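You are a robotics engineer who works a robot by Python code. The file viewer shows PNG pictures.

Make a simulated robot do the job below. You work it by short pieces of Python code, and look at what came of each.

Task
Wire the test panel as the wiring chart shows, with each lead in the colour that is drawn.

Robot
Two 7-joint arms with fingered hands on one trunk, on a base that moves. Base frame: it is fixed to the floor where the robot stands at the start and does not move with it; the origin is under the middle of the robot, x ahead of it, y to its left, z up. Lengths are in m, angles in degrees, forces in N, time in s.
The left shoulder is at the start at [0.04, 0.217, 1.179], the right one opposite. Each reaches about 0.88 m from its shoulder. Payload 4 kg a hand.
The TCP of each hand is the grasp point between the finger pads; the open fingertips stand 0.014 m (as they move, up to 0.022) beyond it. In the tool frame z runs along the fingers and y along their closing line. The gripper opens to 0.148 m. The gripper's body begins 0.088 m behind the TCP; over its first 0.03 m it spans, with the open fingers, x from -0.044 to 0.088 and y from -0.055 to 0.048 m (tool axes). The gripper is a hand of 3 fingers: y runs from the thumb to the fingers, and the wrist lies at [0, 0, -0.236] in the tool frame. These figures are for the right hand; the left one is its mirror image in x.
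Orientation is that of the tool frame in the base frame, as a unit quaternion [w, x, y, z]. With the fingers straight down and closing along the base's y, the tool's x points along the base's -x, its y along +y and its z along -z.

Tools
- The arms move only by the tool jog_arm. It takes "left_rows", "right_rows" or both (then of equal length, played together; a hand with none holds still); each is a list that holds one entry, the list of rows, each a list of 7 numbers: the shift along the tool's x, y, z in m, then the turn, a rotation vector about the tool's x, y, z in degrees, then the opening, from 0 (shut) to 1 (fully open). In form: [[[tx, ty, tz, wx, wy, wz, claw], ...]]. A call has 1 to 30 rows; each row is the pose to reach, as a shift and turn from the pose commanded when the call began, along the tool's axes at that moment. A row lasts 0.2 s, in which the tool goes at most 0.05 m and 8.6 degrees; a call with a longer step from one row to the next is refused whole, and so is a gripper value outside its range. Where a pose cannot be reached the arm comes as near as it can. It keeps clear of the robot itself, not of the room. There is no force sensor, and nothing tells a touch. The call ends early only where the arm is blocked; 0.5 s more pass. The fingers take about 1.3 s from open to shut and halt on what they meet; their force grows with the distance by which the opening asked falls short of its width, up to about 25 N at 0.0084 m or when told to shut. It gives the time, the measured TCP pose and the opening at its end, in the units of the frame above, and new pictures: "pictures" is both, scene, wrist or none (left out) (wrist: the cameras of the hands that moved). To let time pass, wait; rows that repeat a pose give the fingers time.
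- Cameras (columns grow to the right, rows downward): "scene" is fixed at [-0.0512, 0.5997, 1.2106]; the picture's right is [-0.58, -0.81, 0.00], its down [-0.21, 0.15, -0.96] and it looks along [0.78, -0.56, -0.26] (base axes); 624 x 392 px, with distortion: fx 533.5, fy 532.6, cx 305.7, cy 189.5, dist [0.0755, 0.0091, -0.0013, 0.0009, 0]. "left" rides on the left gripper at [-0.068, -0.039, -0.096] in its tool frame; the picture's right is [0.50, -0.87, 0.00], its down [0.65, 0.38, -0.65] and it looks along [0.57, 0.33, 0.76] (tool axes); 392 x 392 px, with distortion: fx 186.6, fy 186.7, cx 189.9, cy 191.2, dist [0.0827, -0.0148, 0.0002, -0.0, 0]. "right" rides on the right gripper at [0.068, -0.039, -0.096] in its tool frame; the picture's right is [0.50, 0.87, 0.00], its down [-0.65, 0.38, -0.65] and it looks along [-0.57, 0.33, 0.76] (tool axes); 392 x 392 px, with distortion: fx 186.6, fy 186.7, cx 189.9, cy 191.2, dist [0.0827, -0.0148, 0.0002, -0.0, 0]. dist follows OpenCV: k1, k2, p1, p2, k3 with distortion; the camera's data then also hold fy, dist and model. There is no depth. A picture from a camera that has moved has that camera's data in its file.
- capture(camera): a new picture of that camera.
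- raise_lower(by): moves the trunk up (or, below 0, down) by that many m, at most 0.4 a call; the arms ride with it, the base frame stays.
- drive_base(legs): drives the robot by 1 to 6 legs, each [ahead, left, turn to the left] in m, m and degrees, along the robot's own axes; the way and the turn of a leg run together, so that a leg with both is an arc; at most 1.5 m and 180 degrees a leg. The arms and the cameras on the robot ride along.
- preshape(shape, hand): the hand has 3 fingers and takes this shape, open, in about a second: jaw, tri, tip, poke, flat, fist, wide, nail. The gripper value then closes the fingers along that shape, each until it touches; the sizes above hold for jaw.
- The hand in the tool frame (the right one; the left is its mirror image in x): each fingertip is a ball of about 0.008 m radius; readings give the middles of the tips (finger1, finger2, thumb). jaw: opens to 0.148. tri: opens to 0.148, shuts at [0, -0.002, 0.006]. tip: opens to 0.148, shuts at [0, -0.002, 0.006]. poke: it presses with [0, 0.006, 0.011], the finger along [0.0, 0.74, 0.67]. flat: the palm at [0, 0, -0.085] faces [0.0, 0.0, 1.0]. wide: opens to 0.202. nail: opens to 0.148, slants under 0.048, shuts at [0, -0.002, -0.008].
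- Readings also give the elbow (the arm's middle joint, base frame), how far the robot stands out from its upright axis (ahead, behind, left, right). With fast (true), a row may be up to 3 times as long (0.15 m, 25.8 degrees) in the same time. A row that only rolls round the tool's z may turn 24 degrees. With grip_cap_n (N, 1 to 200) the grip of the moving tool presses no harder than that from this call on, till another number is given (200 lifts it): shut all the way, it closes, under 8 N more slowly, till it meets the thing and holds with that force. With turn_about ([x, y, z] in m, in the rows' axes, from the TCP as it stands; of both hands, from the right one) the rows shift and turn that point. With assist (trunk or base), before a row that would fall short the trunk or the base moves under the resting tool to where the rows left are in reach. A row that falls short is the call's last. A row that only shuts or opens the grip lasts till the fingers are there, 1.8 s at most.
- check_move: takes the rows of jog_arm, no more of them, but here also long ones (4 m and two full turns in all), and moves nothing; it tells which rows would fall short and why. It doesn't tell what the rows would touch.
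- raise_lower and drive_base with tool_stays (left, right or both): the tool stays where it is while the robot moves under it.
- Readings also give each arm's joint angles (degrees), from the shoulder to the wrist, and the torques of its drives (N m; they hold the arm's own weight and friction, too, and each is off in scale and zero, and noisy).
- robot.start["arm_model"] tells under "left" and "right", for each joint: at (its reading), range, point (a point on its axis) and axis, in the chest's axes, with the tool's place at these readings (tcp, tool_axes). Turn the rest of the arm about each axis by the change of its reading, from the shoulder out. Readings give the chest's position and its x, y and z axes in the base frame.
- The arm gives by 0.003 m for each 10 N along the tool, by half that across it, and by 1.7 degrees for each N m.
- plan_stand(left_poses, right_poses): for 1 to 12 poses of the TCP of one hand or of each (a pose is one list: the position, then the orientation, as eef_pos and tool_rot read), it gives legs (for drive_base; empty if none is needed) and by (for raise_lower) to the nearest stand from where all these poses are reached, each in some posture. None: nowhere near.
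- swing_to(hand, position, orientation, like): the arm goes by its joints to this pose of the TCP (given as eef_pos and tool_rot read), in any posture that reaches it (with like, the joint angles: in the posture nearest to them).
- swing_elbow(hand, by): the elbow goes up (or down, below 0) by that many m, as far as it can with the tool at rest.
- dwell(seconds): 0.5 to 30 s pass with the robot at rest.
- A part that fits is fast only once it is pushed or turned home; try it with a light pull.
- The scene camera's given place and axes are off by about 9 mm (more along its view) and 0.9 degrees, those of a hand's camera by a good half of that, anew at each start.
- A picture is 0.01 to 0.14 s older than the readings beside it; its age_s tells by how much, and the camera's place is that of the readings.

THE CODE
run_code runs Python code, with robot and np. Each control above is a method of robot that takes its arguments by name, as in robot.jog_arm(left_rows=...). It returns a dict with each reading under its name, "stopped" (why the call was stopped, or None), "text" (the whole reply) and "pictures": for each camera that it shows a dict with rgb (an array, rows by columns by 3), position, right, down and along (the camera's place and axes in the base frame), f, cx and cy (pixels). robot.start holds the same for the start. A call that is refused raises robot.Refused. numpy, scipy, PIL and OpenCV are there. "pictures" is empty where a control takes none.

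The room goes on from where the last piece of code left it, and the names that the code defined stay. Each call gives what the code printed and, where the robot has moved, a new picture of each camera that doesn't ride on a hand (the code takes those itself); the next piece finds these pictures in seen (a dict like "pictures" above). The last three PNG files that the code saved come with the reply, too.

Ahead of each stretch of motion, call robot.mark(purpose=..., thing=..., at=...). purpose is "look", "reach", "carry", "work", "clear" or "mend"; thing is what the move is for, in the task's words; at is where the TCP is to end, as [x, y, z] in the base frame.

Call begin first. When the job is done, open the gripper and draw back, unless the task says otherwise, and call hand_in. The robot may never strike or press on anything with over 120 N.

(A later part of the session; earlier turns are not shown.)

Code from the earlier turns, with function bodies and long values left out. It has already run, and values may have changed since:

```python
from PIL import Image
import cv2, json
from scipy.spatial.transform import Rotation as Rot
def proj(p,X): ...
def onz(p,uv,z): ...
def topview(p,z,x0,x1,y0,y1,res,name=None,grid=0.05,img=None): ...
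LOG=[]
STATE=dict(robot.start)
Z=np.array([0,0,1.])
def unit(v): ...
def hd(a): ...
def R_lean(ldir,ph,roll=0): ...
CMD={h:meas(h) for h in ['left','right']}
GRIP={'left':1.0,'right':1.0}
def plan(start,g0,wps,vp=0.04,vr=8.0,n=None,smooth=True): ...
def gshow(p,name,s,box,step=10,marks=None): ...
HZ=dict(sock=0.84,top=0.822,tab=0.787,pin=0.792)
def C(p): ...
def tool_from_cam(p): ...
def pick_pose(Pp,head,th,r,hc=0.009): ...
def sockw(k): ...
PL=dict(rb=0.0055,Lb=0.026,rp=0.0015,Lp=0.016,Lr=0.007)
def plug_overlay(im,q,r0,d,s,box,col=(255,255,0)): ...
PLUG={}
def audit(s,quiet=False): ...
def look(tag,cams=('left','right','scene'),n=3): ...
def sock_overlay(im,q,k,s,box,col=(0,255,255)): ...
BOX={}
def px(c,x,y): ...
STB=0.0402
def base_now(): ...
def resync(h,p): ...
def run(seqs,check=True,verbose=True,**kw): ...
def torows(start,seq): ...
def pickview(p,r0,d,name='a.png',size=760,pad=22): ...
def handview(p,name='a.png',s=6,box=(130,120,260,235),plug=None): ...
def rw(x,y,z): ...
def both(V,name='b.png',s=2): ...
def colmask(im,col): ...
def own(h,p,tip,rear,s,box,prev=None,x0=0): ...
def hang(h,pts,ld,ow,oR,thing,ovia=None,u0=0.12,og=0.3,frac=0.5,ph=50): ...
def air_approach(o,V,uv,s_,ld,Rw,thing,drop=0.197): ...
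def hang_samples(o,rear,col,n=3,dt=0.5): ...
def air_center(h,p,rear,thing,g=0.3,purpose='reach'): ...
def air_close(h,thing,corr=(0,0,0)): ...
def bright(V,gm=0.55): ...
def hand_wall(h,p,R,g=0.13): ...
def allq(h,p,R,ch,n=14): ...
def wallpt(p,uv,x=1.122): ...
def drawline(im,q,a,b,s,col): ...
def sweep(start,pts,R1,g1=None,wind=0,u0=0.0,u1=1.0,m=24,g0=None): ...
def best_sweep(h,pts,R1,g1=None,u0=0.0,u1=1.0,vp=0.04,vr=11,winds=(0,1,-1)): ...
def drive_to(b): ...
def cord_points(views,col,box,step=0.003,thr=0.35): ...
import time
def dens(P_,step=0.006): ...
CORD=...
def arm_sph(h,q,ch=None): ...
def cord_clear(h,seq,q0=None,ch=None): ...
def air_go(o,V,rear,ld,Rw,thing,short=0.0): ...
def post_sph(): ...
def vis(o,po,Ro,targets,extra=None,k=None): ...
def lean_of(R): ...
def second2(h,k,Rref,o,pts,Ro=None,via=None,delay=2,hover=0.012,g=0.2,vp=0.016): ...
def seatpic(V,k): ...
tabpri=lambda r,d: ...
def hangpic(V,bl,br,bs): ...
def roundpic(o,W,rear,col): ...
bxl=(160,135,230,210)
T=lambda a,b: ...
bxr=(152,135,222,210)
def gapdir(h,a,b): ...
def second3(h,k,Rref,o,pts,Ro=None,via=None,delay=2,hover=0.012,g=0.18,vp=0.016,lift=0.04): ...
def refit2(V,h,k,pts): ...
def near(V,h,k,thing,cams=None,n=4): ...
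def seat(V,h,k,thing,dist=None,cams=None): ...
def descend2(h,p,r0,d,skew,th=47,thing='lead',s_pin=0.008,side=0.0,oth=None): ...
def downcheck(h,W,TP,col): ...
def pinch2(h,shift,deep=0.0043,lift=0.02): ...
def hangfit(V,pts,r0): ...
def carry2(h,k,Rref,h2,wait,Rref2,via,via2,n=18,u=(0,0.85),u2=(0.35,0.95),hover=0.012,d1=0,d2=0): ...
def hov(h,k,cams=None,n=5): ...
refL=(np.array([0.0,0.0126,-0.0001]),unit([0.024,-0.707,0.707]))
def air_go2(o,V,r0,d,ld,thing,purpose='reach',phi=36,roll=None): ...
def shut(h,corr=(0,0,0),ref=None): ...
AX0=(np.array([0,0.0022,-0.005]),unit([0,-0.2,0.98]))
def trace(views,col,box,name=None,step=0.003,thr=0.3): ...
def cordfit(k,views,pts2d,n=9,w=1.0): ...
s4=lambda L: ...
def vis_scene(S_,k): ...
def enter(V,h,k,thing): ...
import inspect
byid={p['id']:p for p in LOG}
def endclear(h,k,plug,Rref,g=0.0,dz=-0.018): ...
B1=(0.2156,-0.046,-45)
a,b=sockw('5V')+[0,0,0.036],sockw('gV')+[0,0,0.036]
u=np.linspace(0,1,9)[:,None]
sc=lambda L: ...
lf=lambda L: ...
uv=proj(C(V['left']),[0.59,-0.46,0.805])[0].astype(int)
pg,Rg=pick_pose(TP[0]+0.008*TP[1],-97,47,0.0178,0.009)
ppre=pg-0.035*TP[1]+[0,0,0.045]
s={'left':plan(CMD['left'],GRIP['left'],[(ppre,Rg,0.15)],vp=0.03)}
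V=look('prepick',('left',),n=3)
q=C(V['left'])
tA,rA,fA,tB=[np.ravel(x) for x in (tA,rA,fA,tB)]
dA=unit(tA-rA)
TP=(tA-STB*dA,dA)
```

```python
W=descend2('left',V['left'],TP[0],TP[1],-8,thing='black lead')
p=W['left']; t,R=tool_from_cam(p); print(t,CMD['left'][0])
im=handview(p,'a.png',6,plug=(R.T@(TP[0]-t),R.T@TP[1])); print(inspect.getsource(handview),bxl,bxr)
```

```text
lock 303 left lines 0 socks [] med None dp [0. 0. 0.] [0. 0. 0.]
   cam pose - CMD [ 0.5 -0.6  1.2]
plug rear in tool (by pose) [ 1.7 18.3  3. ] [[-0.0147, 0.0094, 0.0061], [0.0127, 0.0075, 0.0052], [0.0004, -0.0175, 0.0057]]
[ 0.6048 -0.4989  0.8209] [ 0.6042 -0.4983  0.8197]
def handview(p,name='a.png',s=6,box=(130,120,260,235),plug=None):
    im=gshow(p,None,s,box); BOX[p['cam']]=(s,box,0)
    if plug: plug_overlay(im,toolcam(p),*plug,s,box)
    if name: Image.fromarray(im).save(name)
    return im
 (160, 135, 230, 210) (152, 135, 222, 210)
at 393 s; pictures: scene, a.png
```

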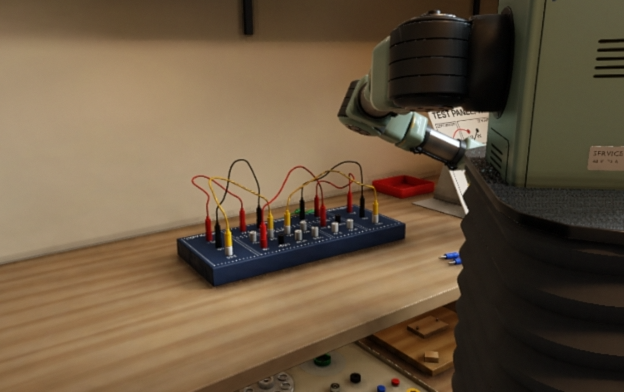

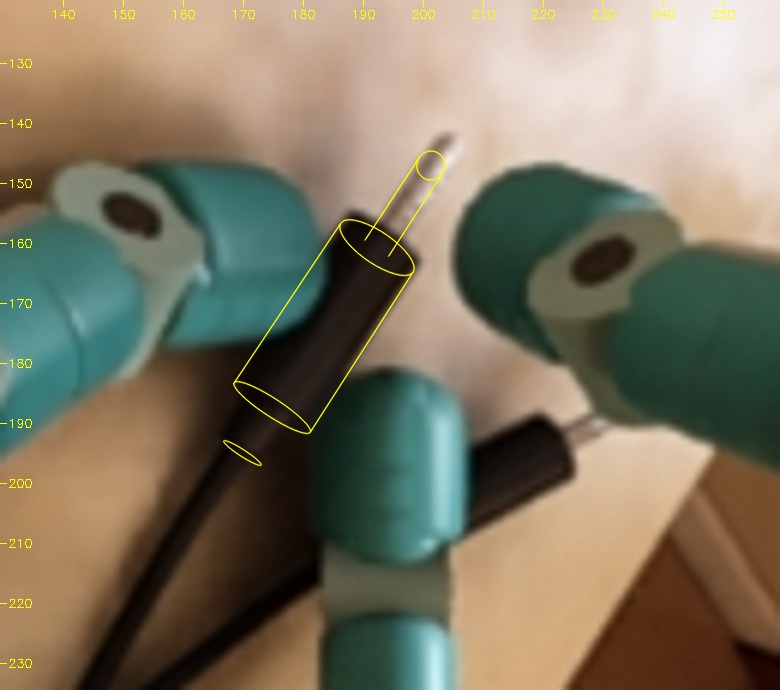

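```python
q=C(p); tA=np.ravel(onz(q,px('left',446,146),HZ['pin'])); cA=np.ravel(onz(q,px('left',232,452),HZ['pin'])); d=unit(tA-cA); r0=tA-STB*d; print(r0,d,TP)
M=t+R@np.array([0,0.0089,0.0058]); n=np.cross(Z,d); s_=(M-r0)@d; lat=(M-r0)@n; print('pinch along %.1f lateral %.1f height %.1f mm'%(s_*1000,lat*1000,(M[2]-HZ['tab'])*1000))
sh=-0.7*(s_-0.008)*d-0.5*lat*n-[0,0,(M[2]-HZ['tab'])-0.009]; print(sh)
pa=pinch2('left',sh); handview(bright({'left':pa},0.7)['left'],'a.png',10,bxl,refL)
```

```text
[ 0.6047 -0.4922  0.8054] [ 0.0738 -0.9973  0.    ] (array([ 0.6034, -0.4885,  0.8054]), array([ 0.1078, -0.9942,  0.    ]))
pinch along 4.9 lateral -0.2 height 10.2 mm
[ 0.0002 -0.0022 -0.0012]
[[-0.0102, 0.002, 0.0033], [0.0094, 0.0003, 0.0031], [0.0003, -0.0057, 0.0011]] 0.015 [17.07, 0.25, 4.08, 0.95, -0.18, -0.01, -0.05]
at 395 s; pictures: scene, a.png
```

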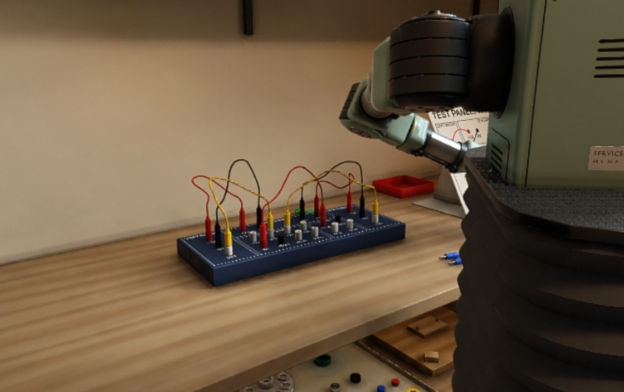

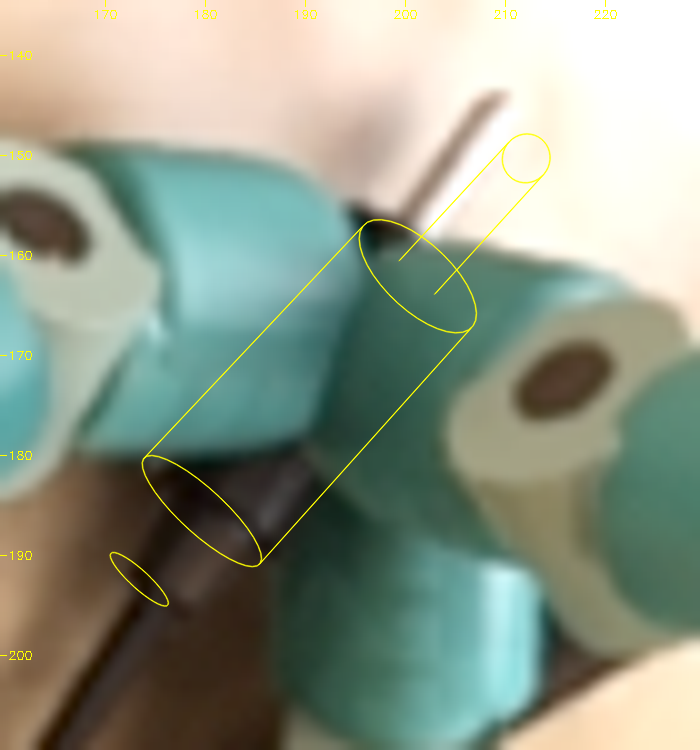

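```python
print(byid[266]['state']['left_fingertips'],byid[266]['state']['left_finger_gap'])
own('left',pa,(497,108),(200,512),10,bxl,prev=refL); print(PLUG['left'])
hb=base_now()[1]; p0=CMD['left'][0]
s=hang('left',[p0+[0,0.004,0.04],p0+[0.0,0.025,0.16],p0+[0.015,0.08,0.28],rw(0.475,0.18,1.135)],108+hb,rw(0.45,-0.005,0.97),R_lean(278+hb,36,0),'black lead',u0=0.1)
print([ (np.array(a[0]).round(3).tolist(),np.array(b[0]).round(3).tolist()) for a,b in zip(s['left'][::3],s['right'][::3])])
print(robot.check_move(left_rows=[torows(CMD['left'],s['left'])],right_rows=[torows(CMD['right'],s['right'][:len(s['left'])])])['text'])
```

```text
[[-0.0099, 0.0009, 0.0033], [0.0104, 0.0003, 0.0032], [0.0005, -0.0039, -0.0002]] 0.0126
rear [ 0.5 12.8  0.8] d [-0.101 -0.706  0.701] phi 45.5 tipball [ -3.6 -15.6  29. ] sd 1.06 res [-0.   0.5  0.5 -0.6 -1.   0.5 -2.5  0.  -0.1  0.2  0.1  0.4]
(array([0.0005, 0.0128, 0.0008]), array([-0.1014, -0.7057,  0.7012]))
left roll -163 ik 0.0
right roll 0 ik 0.0
rows 21 hand-hand 0.176 at 6 tcp sep max 0.326
  left env (0.0102, 'tab', 0) ik 0.0 [ 82.  62. -61. 112. -88.  77. 136.]
  right env (0.1398, 'tab', 20) ik 0.0 [  80.   34.  -82.  107. -101.   74.  130.]
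[([0.604, -0.499, 0.826], [0.336, -0.471, 1.009]), ([0.604, -0.488, 0.905], [0.336, -0.471, 1.009]), ([0.606, -0.472, 0.98], [0.336, -0.471, 1.009]), ([0.614, -0.441, 1.05], [0.336, -0.471, 1.009]), ([0.629, -0.395, 1.1], [0.369, -0.453, 1.003]), ([0.657, -0.325, 1.117], [0.439, -0.416, 0.989]), ([0.684, -0.257, 1.133], [0.509, -0.379, 0.976])]
every row is in reach
left fingertips at the last pose, as now bent (base frame): [[0.678, -0.247, 1.133], [0.697, -0.256, 1.133], [0.69, -0.247, 1.13]]
right fingertips at the last pose, as now bent (base frame): [[0.514, -0.338, 0.975], [0.556, -0.369, 0.975], [0.513, -0.383, 0.949]]
at 395 s; pictures: scene
```

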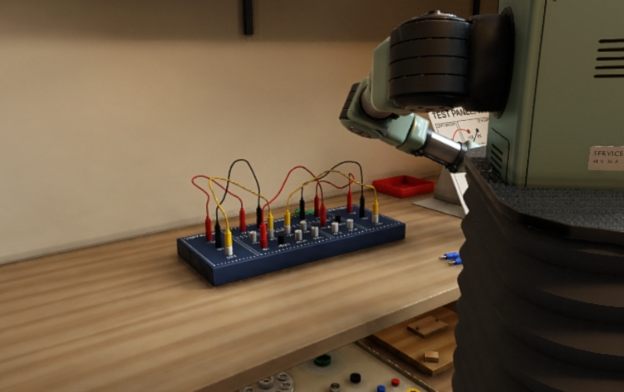

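```python
run(s); time.sleep(1.0)
V=look('hangchk',('left','right','scene'),n=2); print(STATE['left_fingertips'],STATE['left_finger_gap']); both(bright(V,0.8),'a.png')
```

```text
left t 400.2 pos [ 0.6874 -0.2495  1.1347] err mm [ 0.1 -2.  -0.3] deg [-0.2  0.2 -0.3] gap 0.0135 
   q [90.5, 64.4, -72.4, 112.9, -82.3, 70.6, 135.1] tips [[-0.0102, 0.002, 0.0033], [0.0094, 0.0003, 0.0031], [-0.0007, -0.0046, 0.0001]]
right t 400.2 pos [ 0.5355 -0.3604  0.9691] err mm [-4.3  1.6 -0.9] deg [-0. -0. -0.] gap 0.0434 
   q [102.3, 32.5, -113.8, 109.1, -75.2, 45.5, 130.4] tips [[0.0262, 0.0154, 0.0061], [-0.0263, 0.0147, 0.0057], [-0.0007, -0.03, 0.0054]]
lock 305 left lines 0 socks [] med None dp [0. 0. 0.] [0. 0. 0.]
   cam pose - CMD [ 0.7 -1.3 -0.6]
lock 306 right lines 15 socks [] med 0.18 dp [0.  0.6 0.6] [ 0.04 -0.05  0.05]
   cam pose - CMD [-5.  -0.3 -1.3]
[[-0.0102, 0.002, 0.0033], [0.0094, 0.0003, 0.0031], [-0.0007, -0.0046, 0.0001]] 0.0135
at 402 s; pictures: scene, a.png
```

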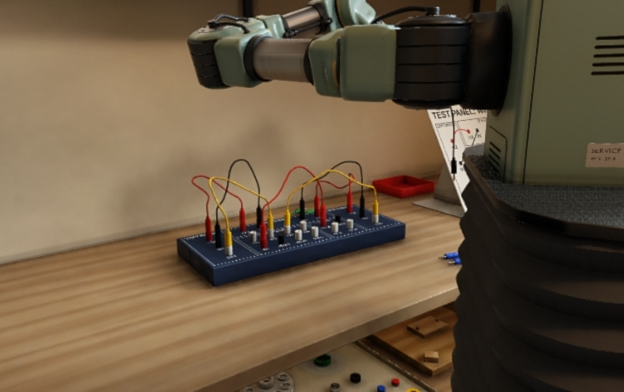

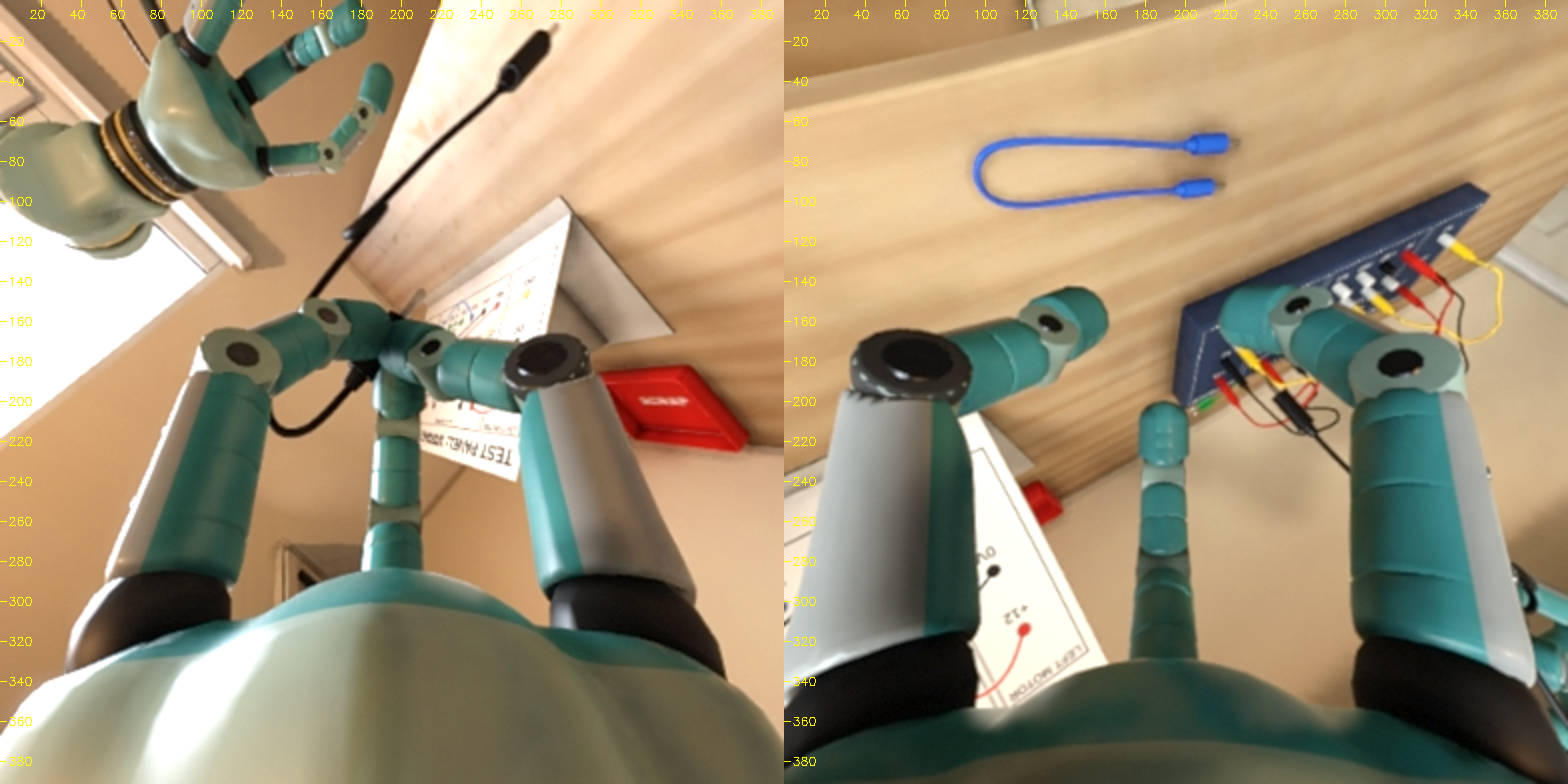

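```python
B0=(0.218,-0.06,0)
robot.mark(purpose='carry',thing='black lead',at=[0.693,0.12,1.135])
drive_to(B0); time.sleep(3.3)
V=look('hang10',('left','right','scene'),n=1); time.sleep(1.3); V2=look('hang10',('left','right','scene'),n=1)
def hangshow(V,P,name,w=40,s=7):
    ims=[]
    for c in V:
        uv=proj(C(V[c]),P)[0].astype(int); box=(uv[0]-w,uv[1]-w,uv[0]+w,uv[1]+w); BOX[c]=(s,box,2*w*s*len(ims)); ims.append(gshow(bright(V,0.8)[c],None,s,box))
    Image.fromarray(np.hstack(ims)).save(name); print(dict(BOX))
Pg=CMD['left'][0]+[-0.02,-0.04,-0.215]
hangshow(V,Pg,'a.png'); hangshow(V2,Pg,'b.png')
```

```text
drive 1 legs -> [0.218, -0.0619, 0.2] None
lock 308 left lines 230 socks ['D3', 'D9', 'SDA', 'SCL', 'gSDA'] med 0.18 dp [-0.3  0.1  1.2] [-0.04 -0.01 -0.03]
   cam pose - CMD [ 0.3  1.2 -0.4]
lock 309 right lines 64 socks ['D3'] med 0.23 dp [0.1 0.2 0.5] [ 0.03 -0.05  0.  ]
   cam pose - CMD [-3.  -0.2 -1.5]
lock 311 left lines 233 socks ['D3', 'D9', 'SDA', 'SCL', 'gSDA'] med 0.18 dp [-0.3  0.1  1.2] [-0.04 -0.01 -0.03]
   cam pose - CMD [ 0.3  1.2 -0.4]
lock 312 right lines 62 socks ['D3'] med 0.21 dp [0.2 0.4 0.5] [ 0.03 -0.04 -0.  ]
   cam pose - CMD [-3.   0.  -1.5]
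{'right': (7, (np.int64(191), np.int64(129), np.int64(271), np.int64(209)), 560), 'left': (7, (np.int64(271), np.int64(-54), np.int64(351), np.int64(26)), 0), 'scene': (7, (np.int64(263), np.int64(182), np.int64(343), np.int64(262)), 1120)}
{'right': (7, (np.int64(191), np.int64(129), np.int64(271), np.int64(209)), 560), 'left': (7, (np.int64(271), np.int64(-54), np.int64(351), np.int64(26)), 0), 'scene': (7, (np.int64(263), np.int64(182), np.int64(343), np.int64(262)), 1120)}
at 418 s; pictures: scene, a.png, b.png
```

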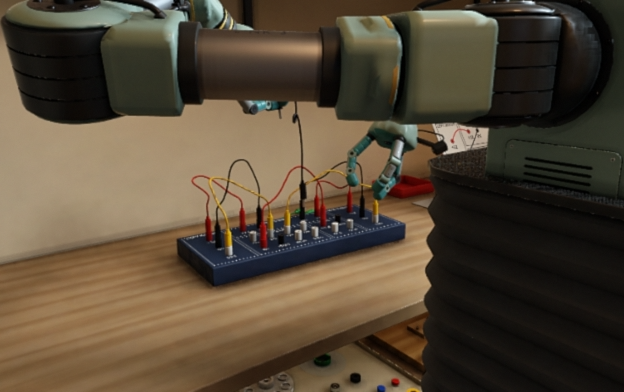

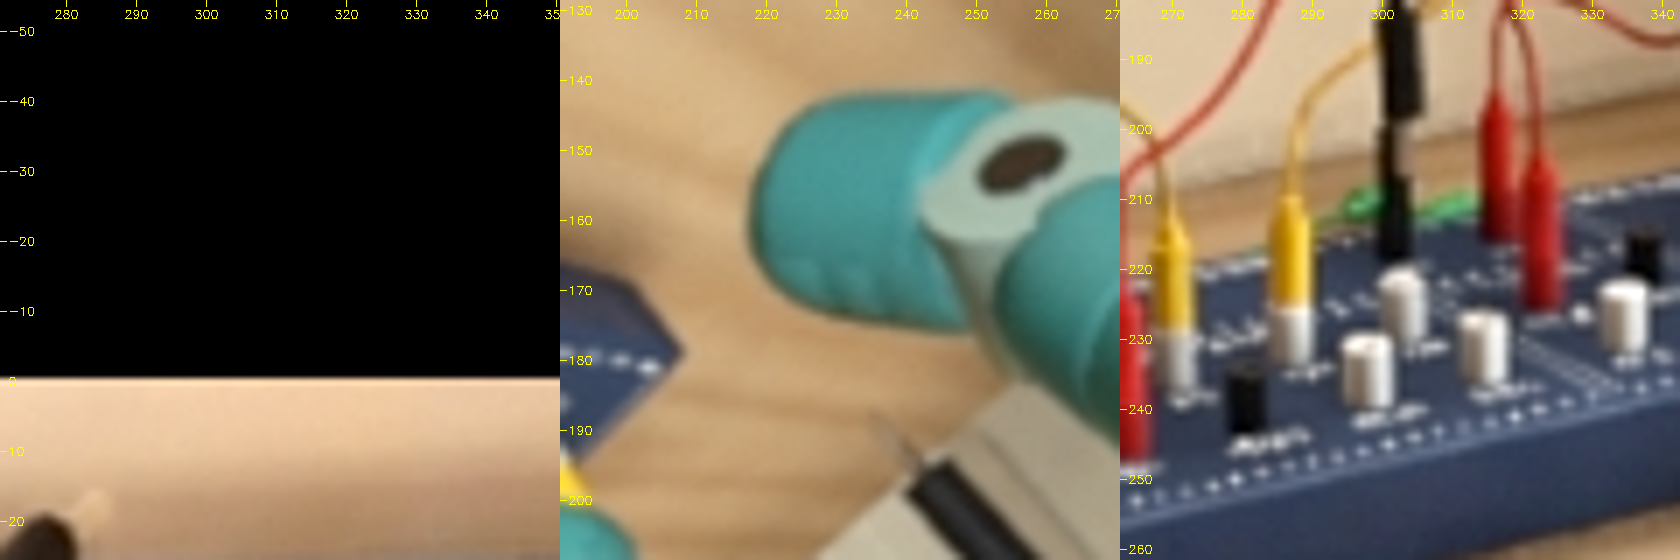

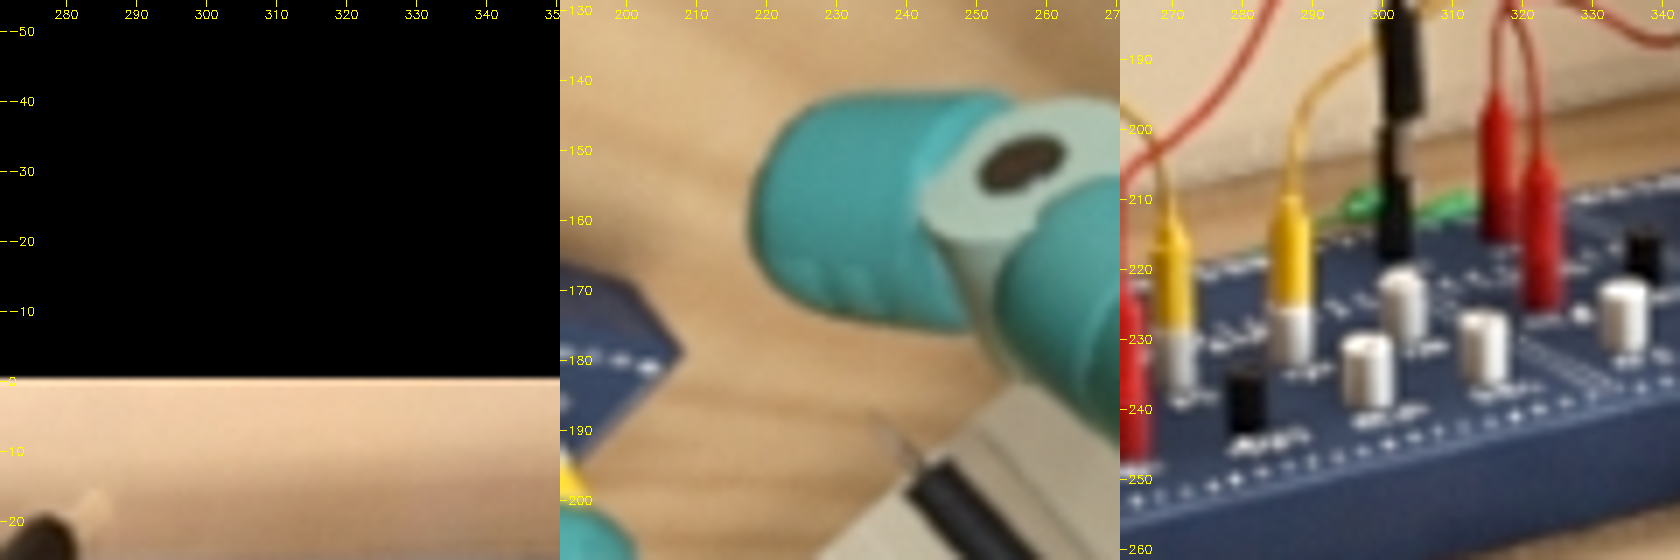

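```python
V=V2
r0,d=hangfit(V,{'left':{'tip':(284,18)},'right':{'tip':(235.5,188.5),'front':(243.5,196.5)},'scene':{'front':(303,198.5),'tip':(303.5,205.5)}},Pg+[0,0,0.03])
def hangshow2(V,r0,d,name='a.png',w=22,s=13,over=True):
    ims=[]
    for c in V:
        q=C(V[c]); uv=proj(q,r0+0.018*d)[0].astype(int); box=(int(uv[0]-w),int(uv[1]-w),int(uv[0]+w),int(uv[1]+w)); BOX[c]=(s,box,2*w*s*len(ims)); im=gshow(bright(V,0.8)[c],None,s,box,step=5)
        if over: plug_overlay(im,q,r0,d,s,box)
        ims.append(im)
    Image.fromarray(np.hstack(ims)).save(name)
hangshow2(V,r0,d); both(bright(V,0.8),'b.png')
```

```text
rear [681.8  76.5 987.2] d [ 0.052 -0.124 -0.991] phi 172.3 tipball [683.9  71.5 947.4] sd 0.64 res [-0.1  0.2  0.5 -0.1 -0.4 -0.8 -0.3 -0.7  0.   0.2]
at 418 s; pictures: a.png, b.png
```

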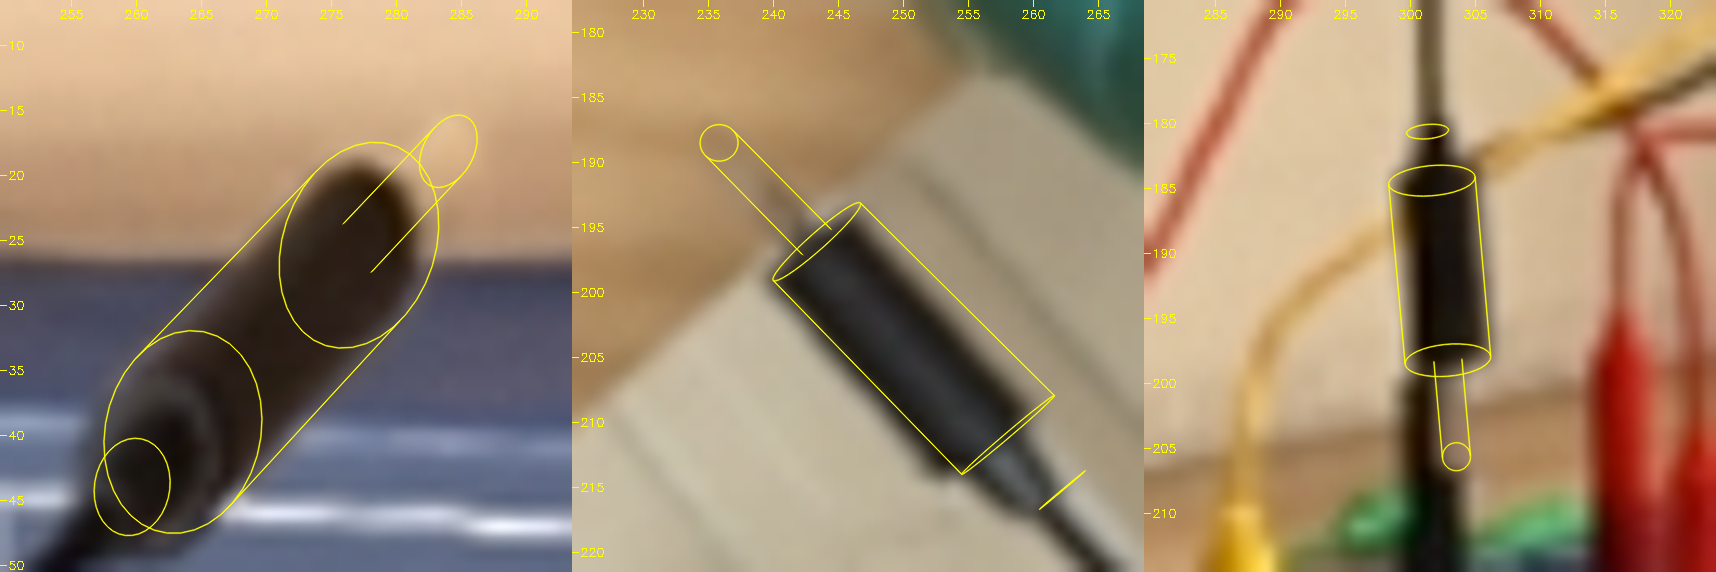

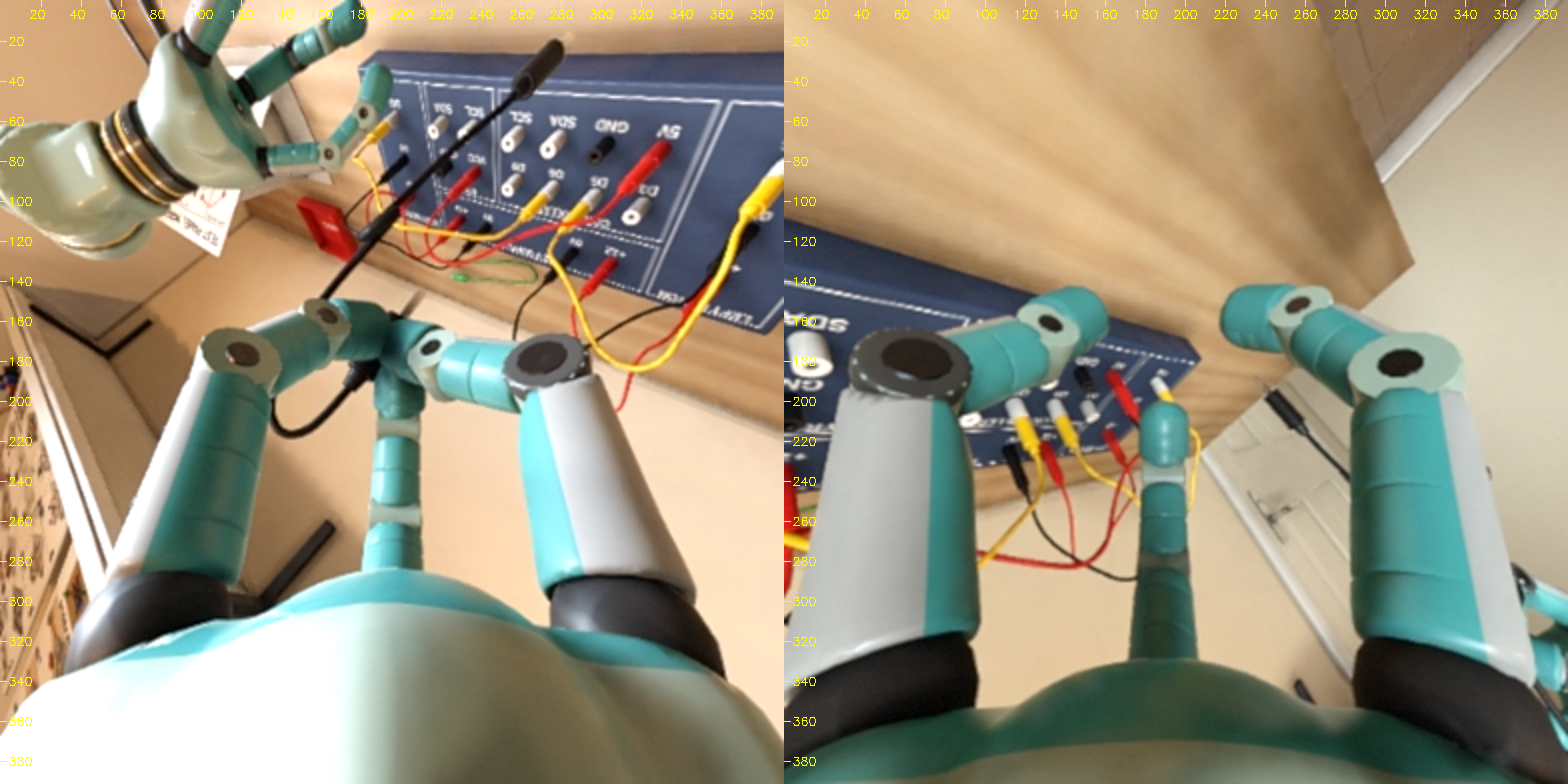

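```python
r0,d=hangfit(V,{'left':{'tip':(284,18)},'right':{'tip':(235.7,188.5),'front':(243.0,196.5),'rear':(256.3,211.5)},'scene':{'front':(303.2,198.3),'tip':(303.5,205.5),'rear':(302.2,184.5)}},r0)
W=look('curl',('left','scene'),n=6)
a=gshow(bright(W,0.55)['left'],None,10,(150,75,230,155)); b=gshow(bright(W,0.7)['scene'],None,8,(250,90,350,190))
c=gshow(bright({'left':byid[305]},0.55)['left'],None,10,(150,75,200,155))
Image.fromarray(np.hstack([a,b])).save('a.png')
```

```text
rear [683.1  74.4 987.2] d [ 0.02  -0.073 -0.997] phi 175.6 tipball [683.9  71.4 947.1] sd 0.44 res [ 0.   0.  -0.2 -0.4 -0.6 -0.6  0.6  0.3 -0.3 -0.3  0.1  0.5 -0.1 -0.9]
lock 314 left lines 231 socks ['D3', 'D9', 'SDA', 'SCL', 'gSDA'] med 0.18 dp [-0.3  0.1  1.2] [-0.04 -0.01 -0.03]
   cam pose - CMD [ 0.3  1.2 -0.4]
Traceback (most recent call last):
  File "code230", line 4, in <module>
    c=gshow(bright({'left':byid[305]},0.55)['left'],None,10,(150,75,200,155))
                           ~~~~^^^^^
KeyError: 305
at 418 s; pictures: none, as the robot has not moved
```

```python
Image.fromarray(np.hstack([a,b])).save('a.png')
```

```text
at 418 s; pictures: a.png
```

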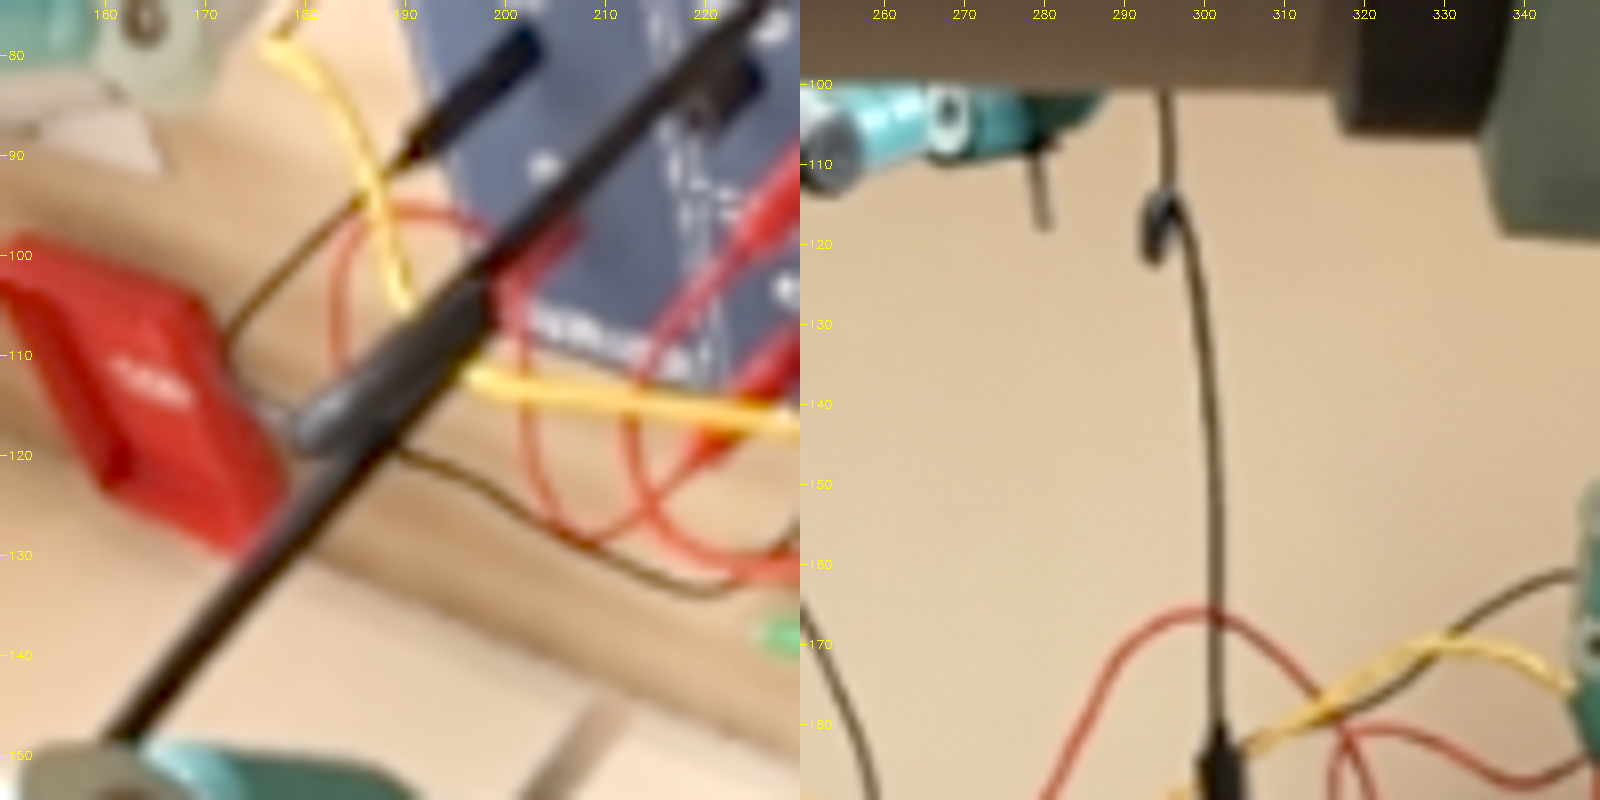

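```python
W,pr=air_go2('right',V,r0,d,278,'black plug',roll=0)
```

```text
d in tool [-0.   -0.61  0.8 ]
rows 10 hand-hand 0.06 at 9 tcp sep max 0.246
  right env (0.1191, '5V', 9) ik 0.0 [ 94.  12. -98.  92. -90.  60. 140.]
lock 316 right lines 55 socks [] med 0.11 dp [-1.6  0.8  0.3] [0.07 0.   0.04]
   cam pose - CMD [ 0.2 -0.7  1.1]
(array([ 0.0001,  0.0055, -0.0024]), array([-0.0095, -0.6066,  0.7949]))
at 420 s; pictures: scene, a.png
```

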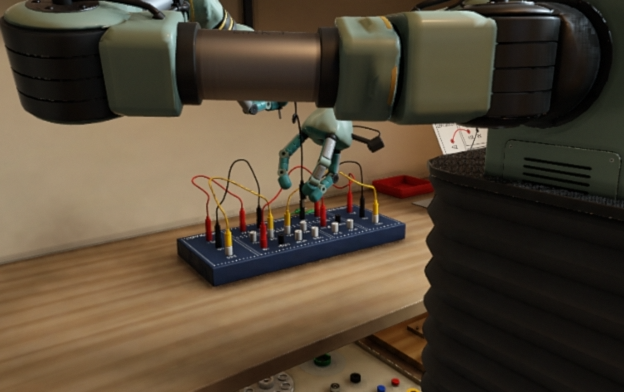

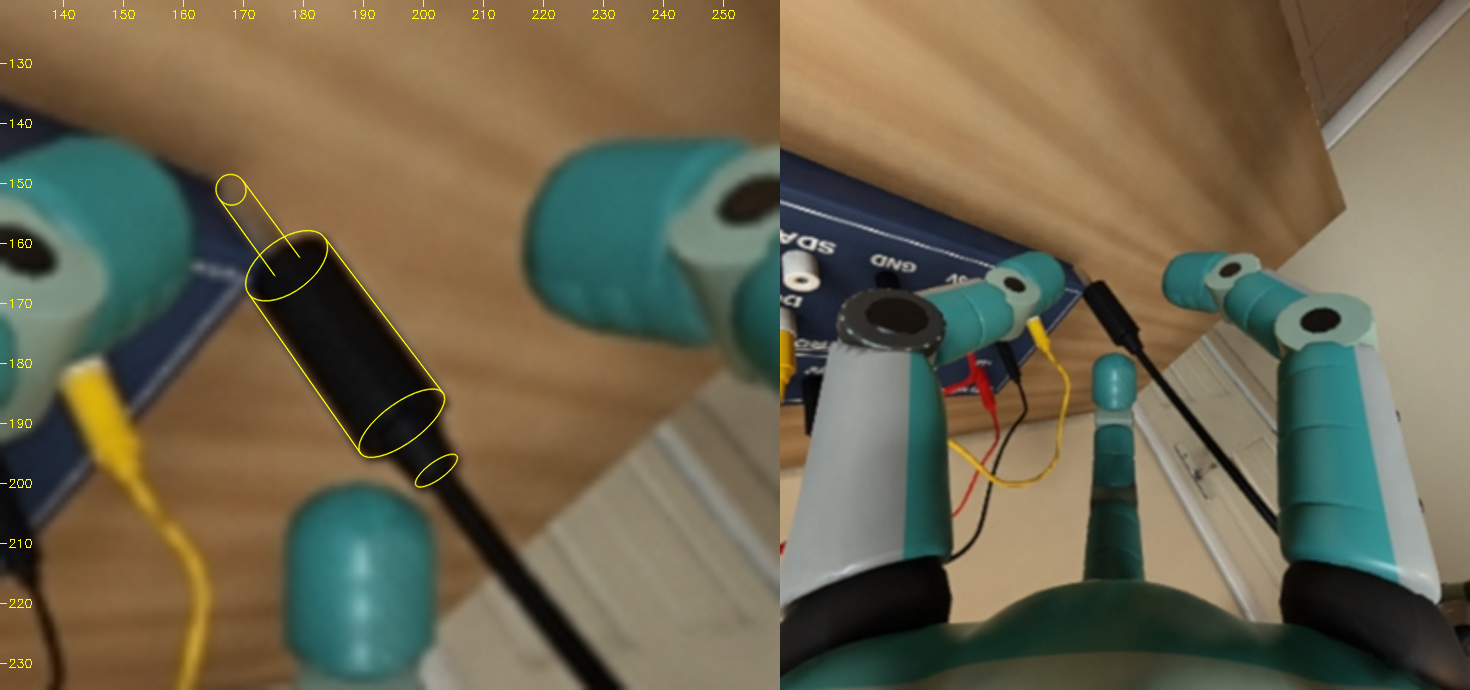

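```python
V=shut('right',(0,0,0),AX0)
```

```text
lock 317 left lines 176 socks ['D3'] med 0.17 dp [-0.2  0.   0.9] [-0.03 -0.02 -0.02]
   cam pose - CMD [ 0.4  1.2 -0.7]
lock 318 right lines 75 socks [] med 0.17 dp [-1.4  1.   0.1] [0.08 0.01 0.03]
   cam pose - CMD [-0.1 -0.6  0.5]
[[-0.0102, 0.002, 0.0033], [0.0094, 0.0003, 0.0031], [-0.0007, -0.0046, 0.0001]] 0.0135 [[0.009, 0.0042, 0.0027], [-0.0103, 0.005, 0.0028], [-0.0005, -0.0109, 0.0028]] 0.017
at 422 s; pictures: scene, a.png
```

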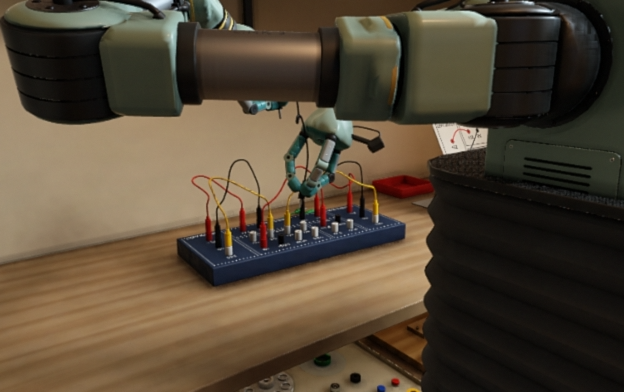

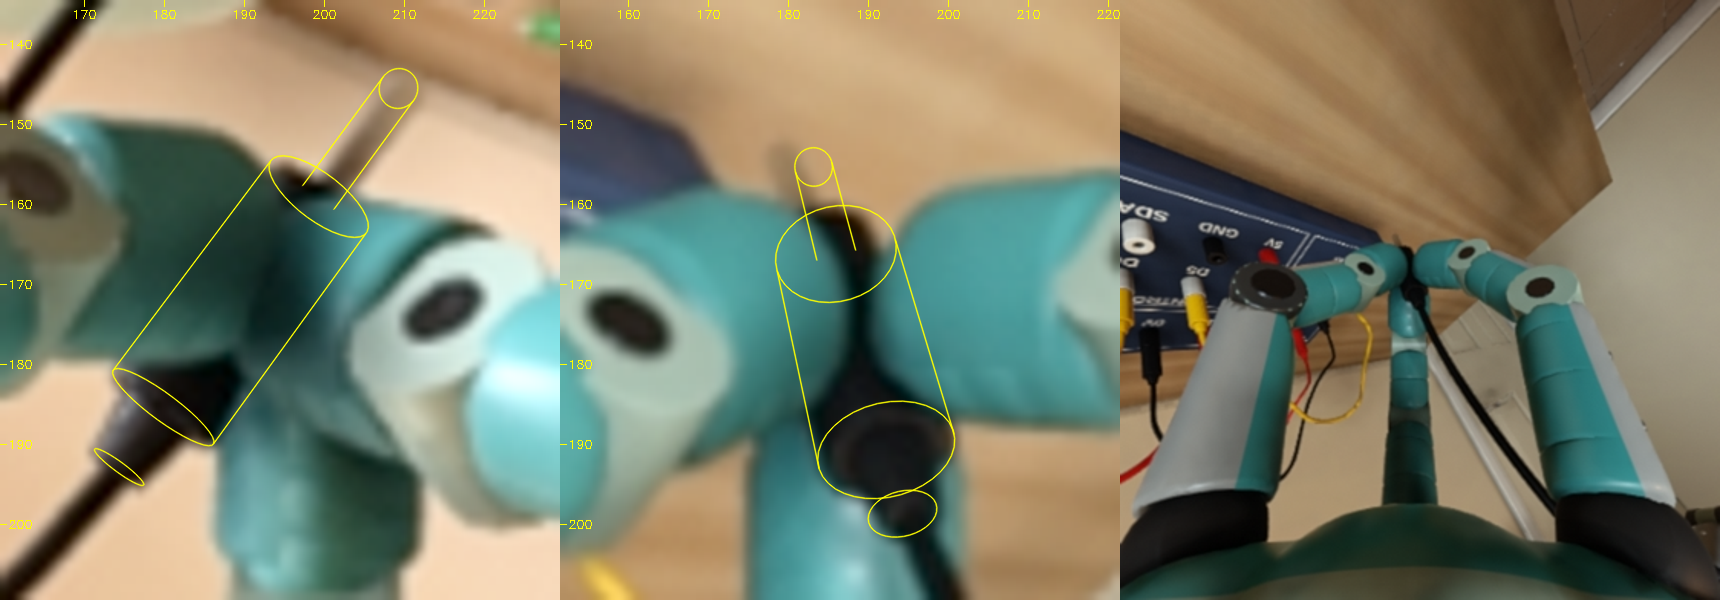

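```python
byid={p['id']:p for p in LOG}
own('left',V['left'],(405,95),(163,410),8,bxl); own('right',V['right'],(782,158),(885,452),8,bxr,x0=560)
for i in (278,280,288):
    st=byid[i]['state']; print(i,[(h,np.round(st[h+'_eef_pos'],3).tolist(),round(lean_of(Rot.from_quat(np.roll(st[h+'_tool_rot'],-1)).as_matrix())%360),st[h+'_joint angles']) for h in ('left','right')])
resync('left',V['left']); resync('right',V['right']); print(CMD['left'][0],CMD['right'][0],sockw('GND'),sockw('gG'))
Image.fromarray(np.hstack([gshow(byid[278],None,2,(0,0,392,392),step=20),gshow(byid[280],None,2,(0,0,392,392),step=20)])).save('a.png')
```

```text
rear [ 0.8 12.8  0.7] d [-0.089 -0.716  0.693] phi 46.2 tipball [ -2.7 -16.   28.5] sd 1.09 res [-0.   0.   0.2  0.  -0.2  0.4  0.2 -0.2 -0.2  0.2  0.  -0.1]
rear [-0.6  2.3 -4.5] d [-0.001 -0.28   0.96 ] phi 16.3 tipball [-0.6 -8.9 34.1] sd 0.91 res [ 0.2  0.1 -0.4 -0.1 -0.4  0.1 -0.  -1.6 -0.4 -0.3  0.1  0.3]
278 [('left', [0.794, 0.096, 0.902], 118, [87.0, 48.4, -106.5, 98.8, -88.1, 33.1, 154.1]), ('right', [0.834, -0.085, 0.908], 250, [100.7, 15.8, -121.1, 72.7, -79.3, 59.4, 147.8])]
280 [('left', [0.794, 0.096, 0.902], 118, [87.0, 48.4, -106.5, 98.8, -88.1, 33.1, 154.1]), ('right', [0.834, -0.085, 0.908], 250, [100.7, 15.8, -121.1, 72.7, -79.3, 59.4, 147.8])]
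288 [('left', [0.794, 0.095, 0.872], 122, [81.9, 48.4, -107.7, 99.1, -96.5, 23.0, 160.2]), ('right', [0.835, -0.086, 0.908], 249, [100.1, 15.8, -121.2, 72.5, -79.5, 59.0, 147.9])]
[0.694  0.1214 1.1343] [0.6834 0.0712 0.9816] [0.7973 0.0478 0.8574] [ 0.8324 -0.1261  0.8574]
at 422 s; pictures: a.png
```

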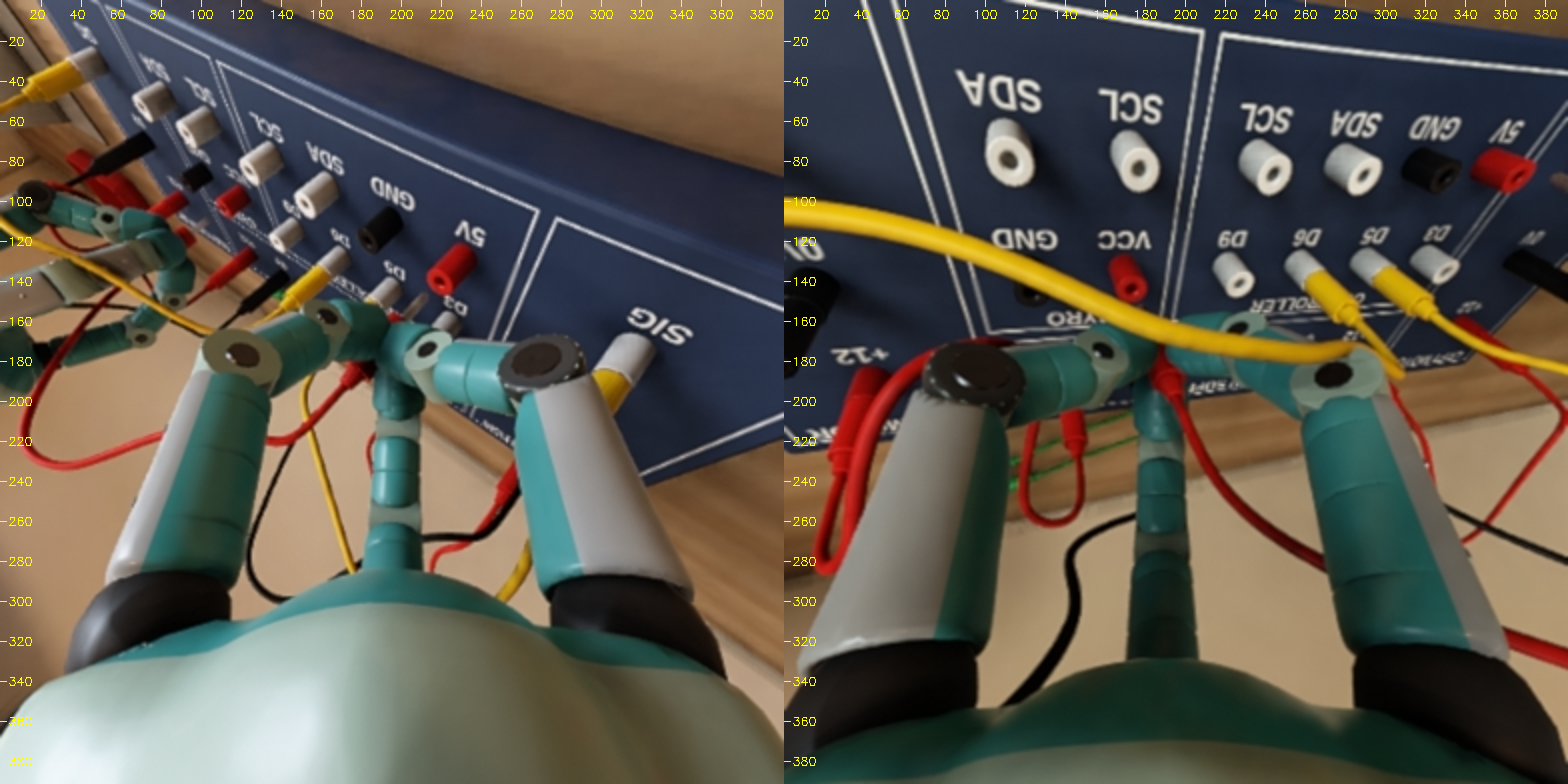

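```python
COL={'redR':(255,0,255),'blkR':(0,255,255),'yelR':(0,255,0),'redM':(255,255,255),'yelL':(0,255,0),'redL':(255,0,255),'blkL':(0,255,255)}
def cordview(p,ks,s,box=None,pad=14,over=True,socks=()):
    q=C(p); P_=np.concatenate([CORD[k] for k in ks]); uv=proj(q,P_)
    if box is None: box=(int(uv[:,0].min()-pad),int(uv[:,1].min()-pad),int(uv[:,0].max()+pad),int(uv[:,1].max()+pad))
    im=gshow(bright({'a':p},0.8)['a'],None,s,box,step=10)
    if over:
        for k in ks:
            for u in proj(q,CORD[k]): cv2.circle(im,(int((u[0]-box[0]+0.5)*s),int((u[1]-box[1]+0.5)*s)),2,COL.get(k,(255,255,255)),-1)
    for k in socks: sock_overlay(im,q,k,s,box)
    return im,box
def hcat(ims):
    H=max(i.shape[0] for i in ims); return np.hstack([np.pad(i,((0,H-i.shape[0]),(0,0),(0,0))) for i in ims])
ks=['redR','blkR','yelR']
a,ba=cordview(byid[299],ks,5,(100,0,260,140),socks=['gG']); b,bb=cordview(byid[301],ks,8,(280,150,385,235),socks=['gG']); print(ba,bb)
Image.fromarray(hcat([a,b])).save('a.png')
a,ba=cordview(byid[314],ks,7,(160,50,290,150),socks=['gG']); b,bb=cordview(byid[300],ks,5,socks=['gG']); print(ba,bb)
Image.fromarray(hcat([a,b])).save('b.png')
```

```text
(100, 0, 260, 140) (280, 150, 385, 235)
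(160, 50, 290, 150) (77, 200, 193, 289)
at 422 s; pictures: a.png, b.png
```

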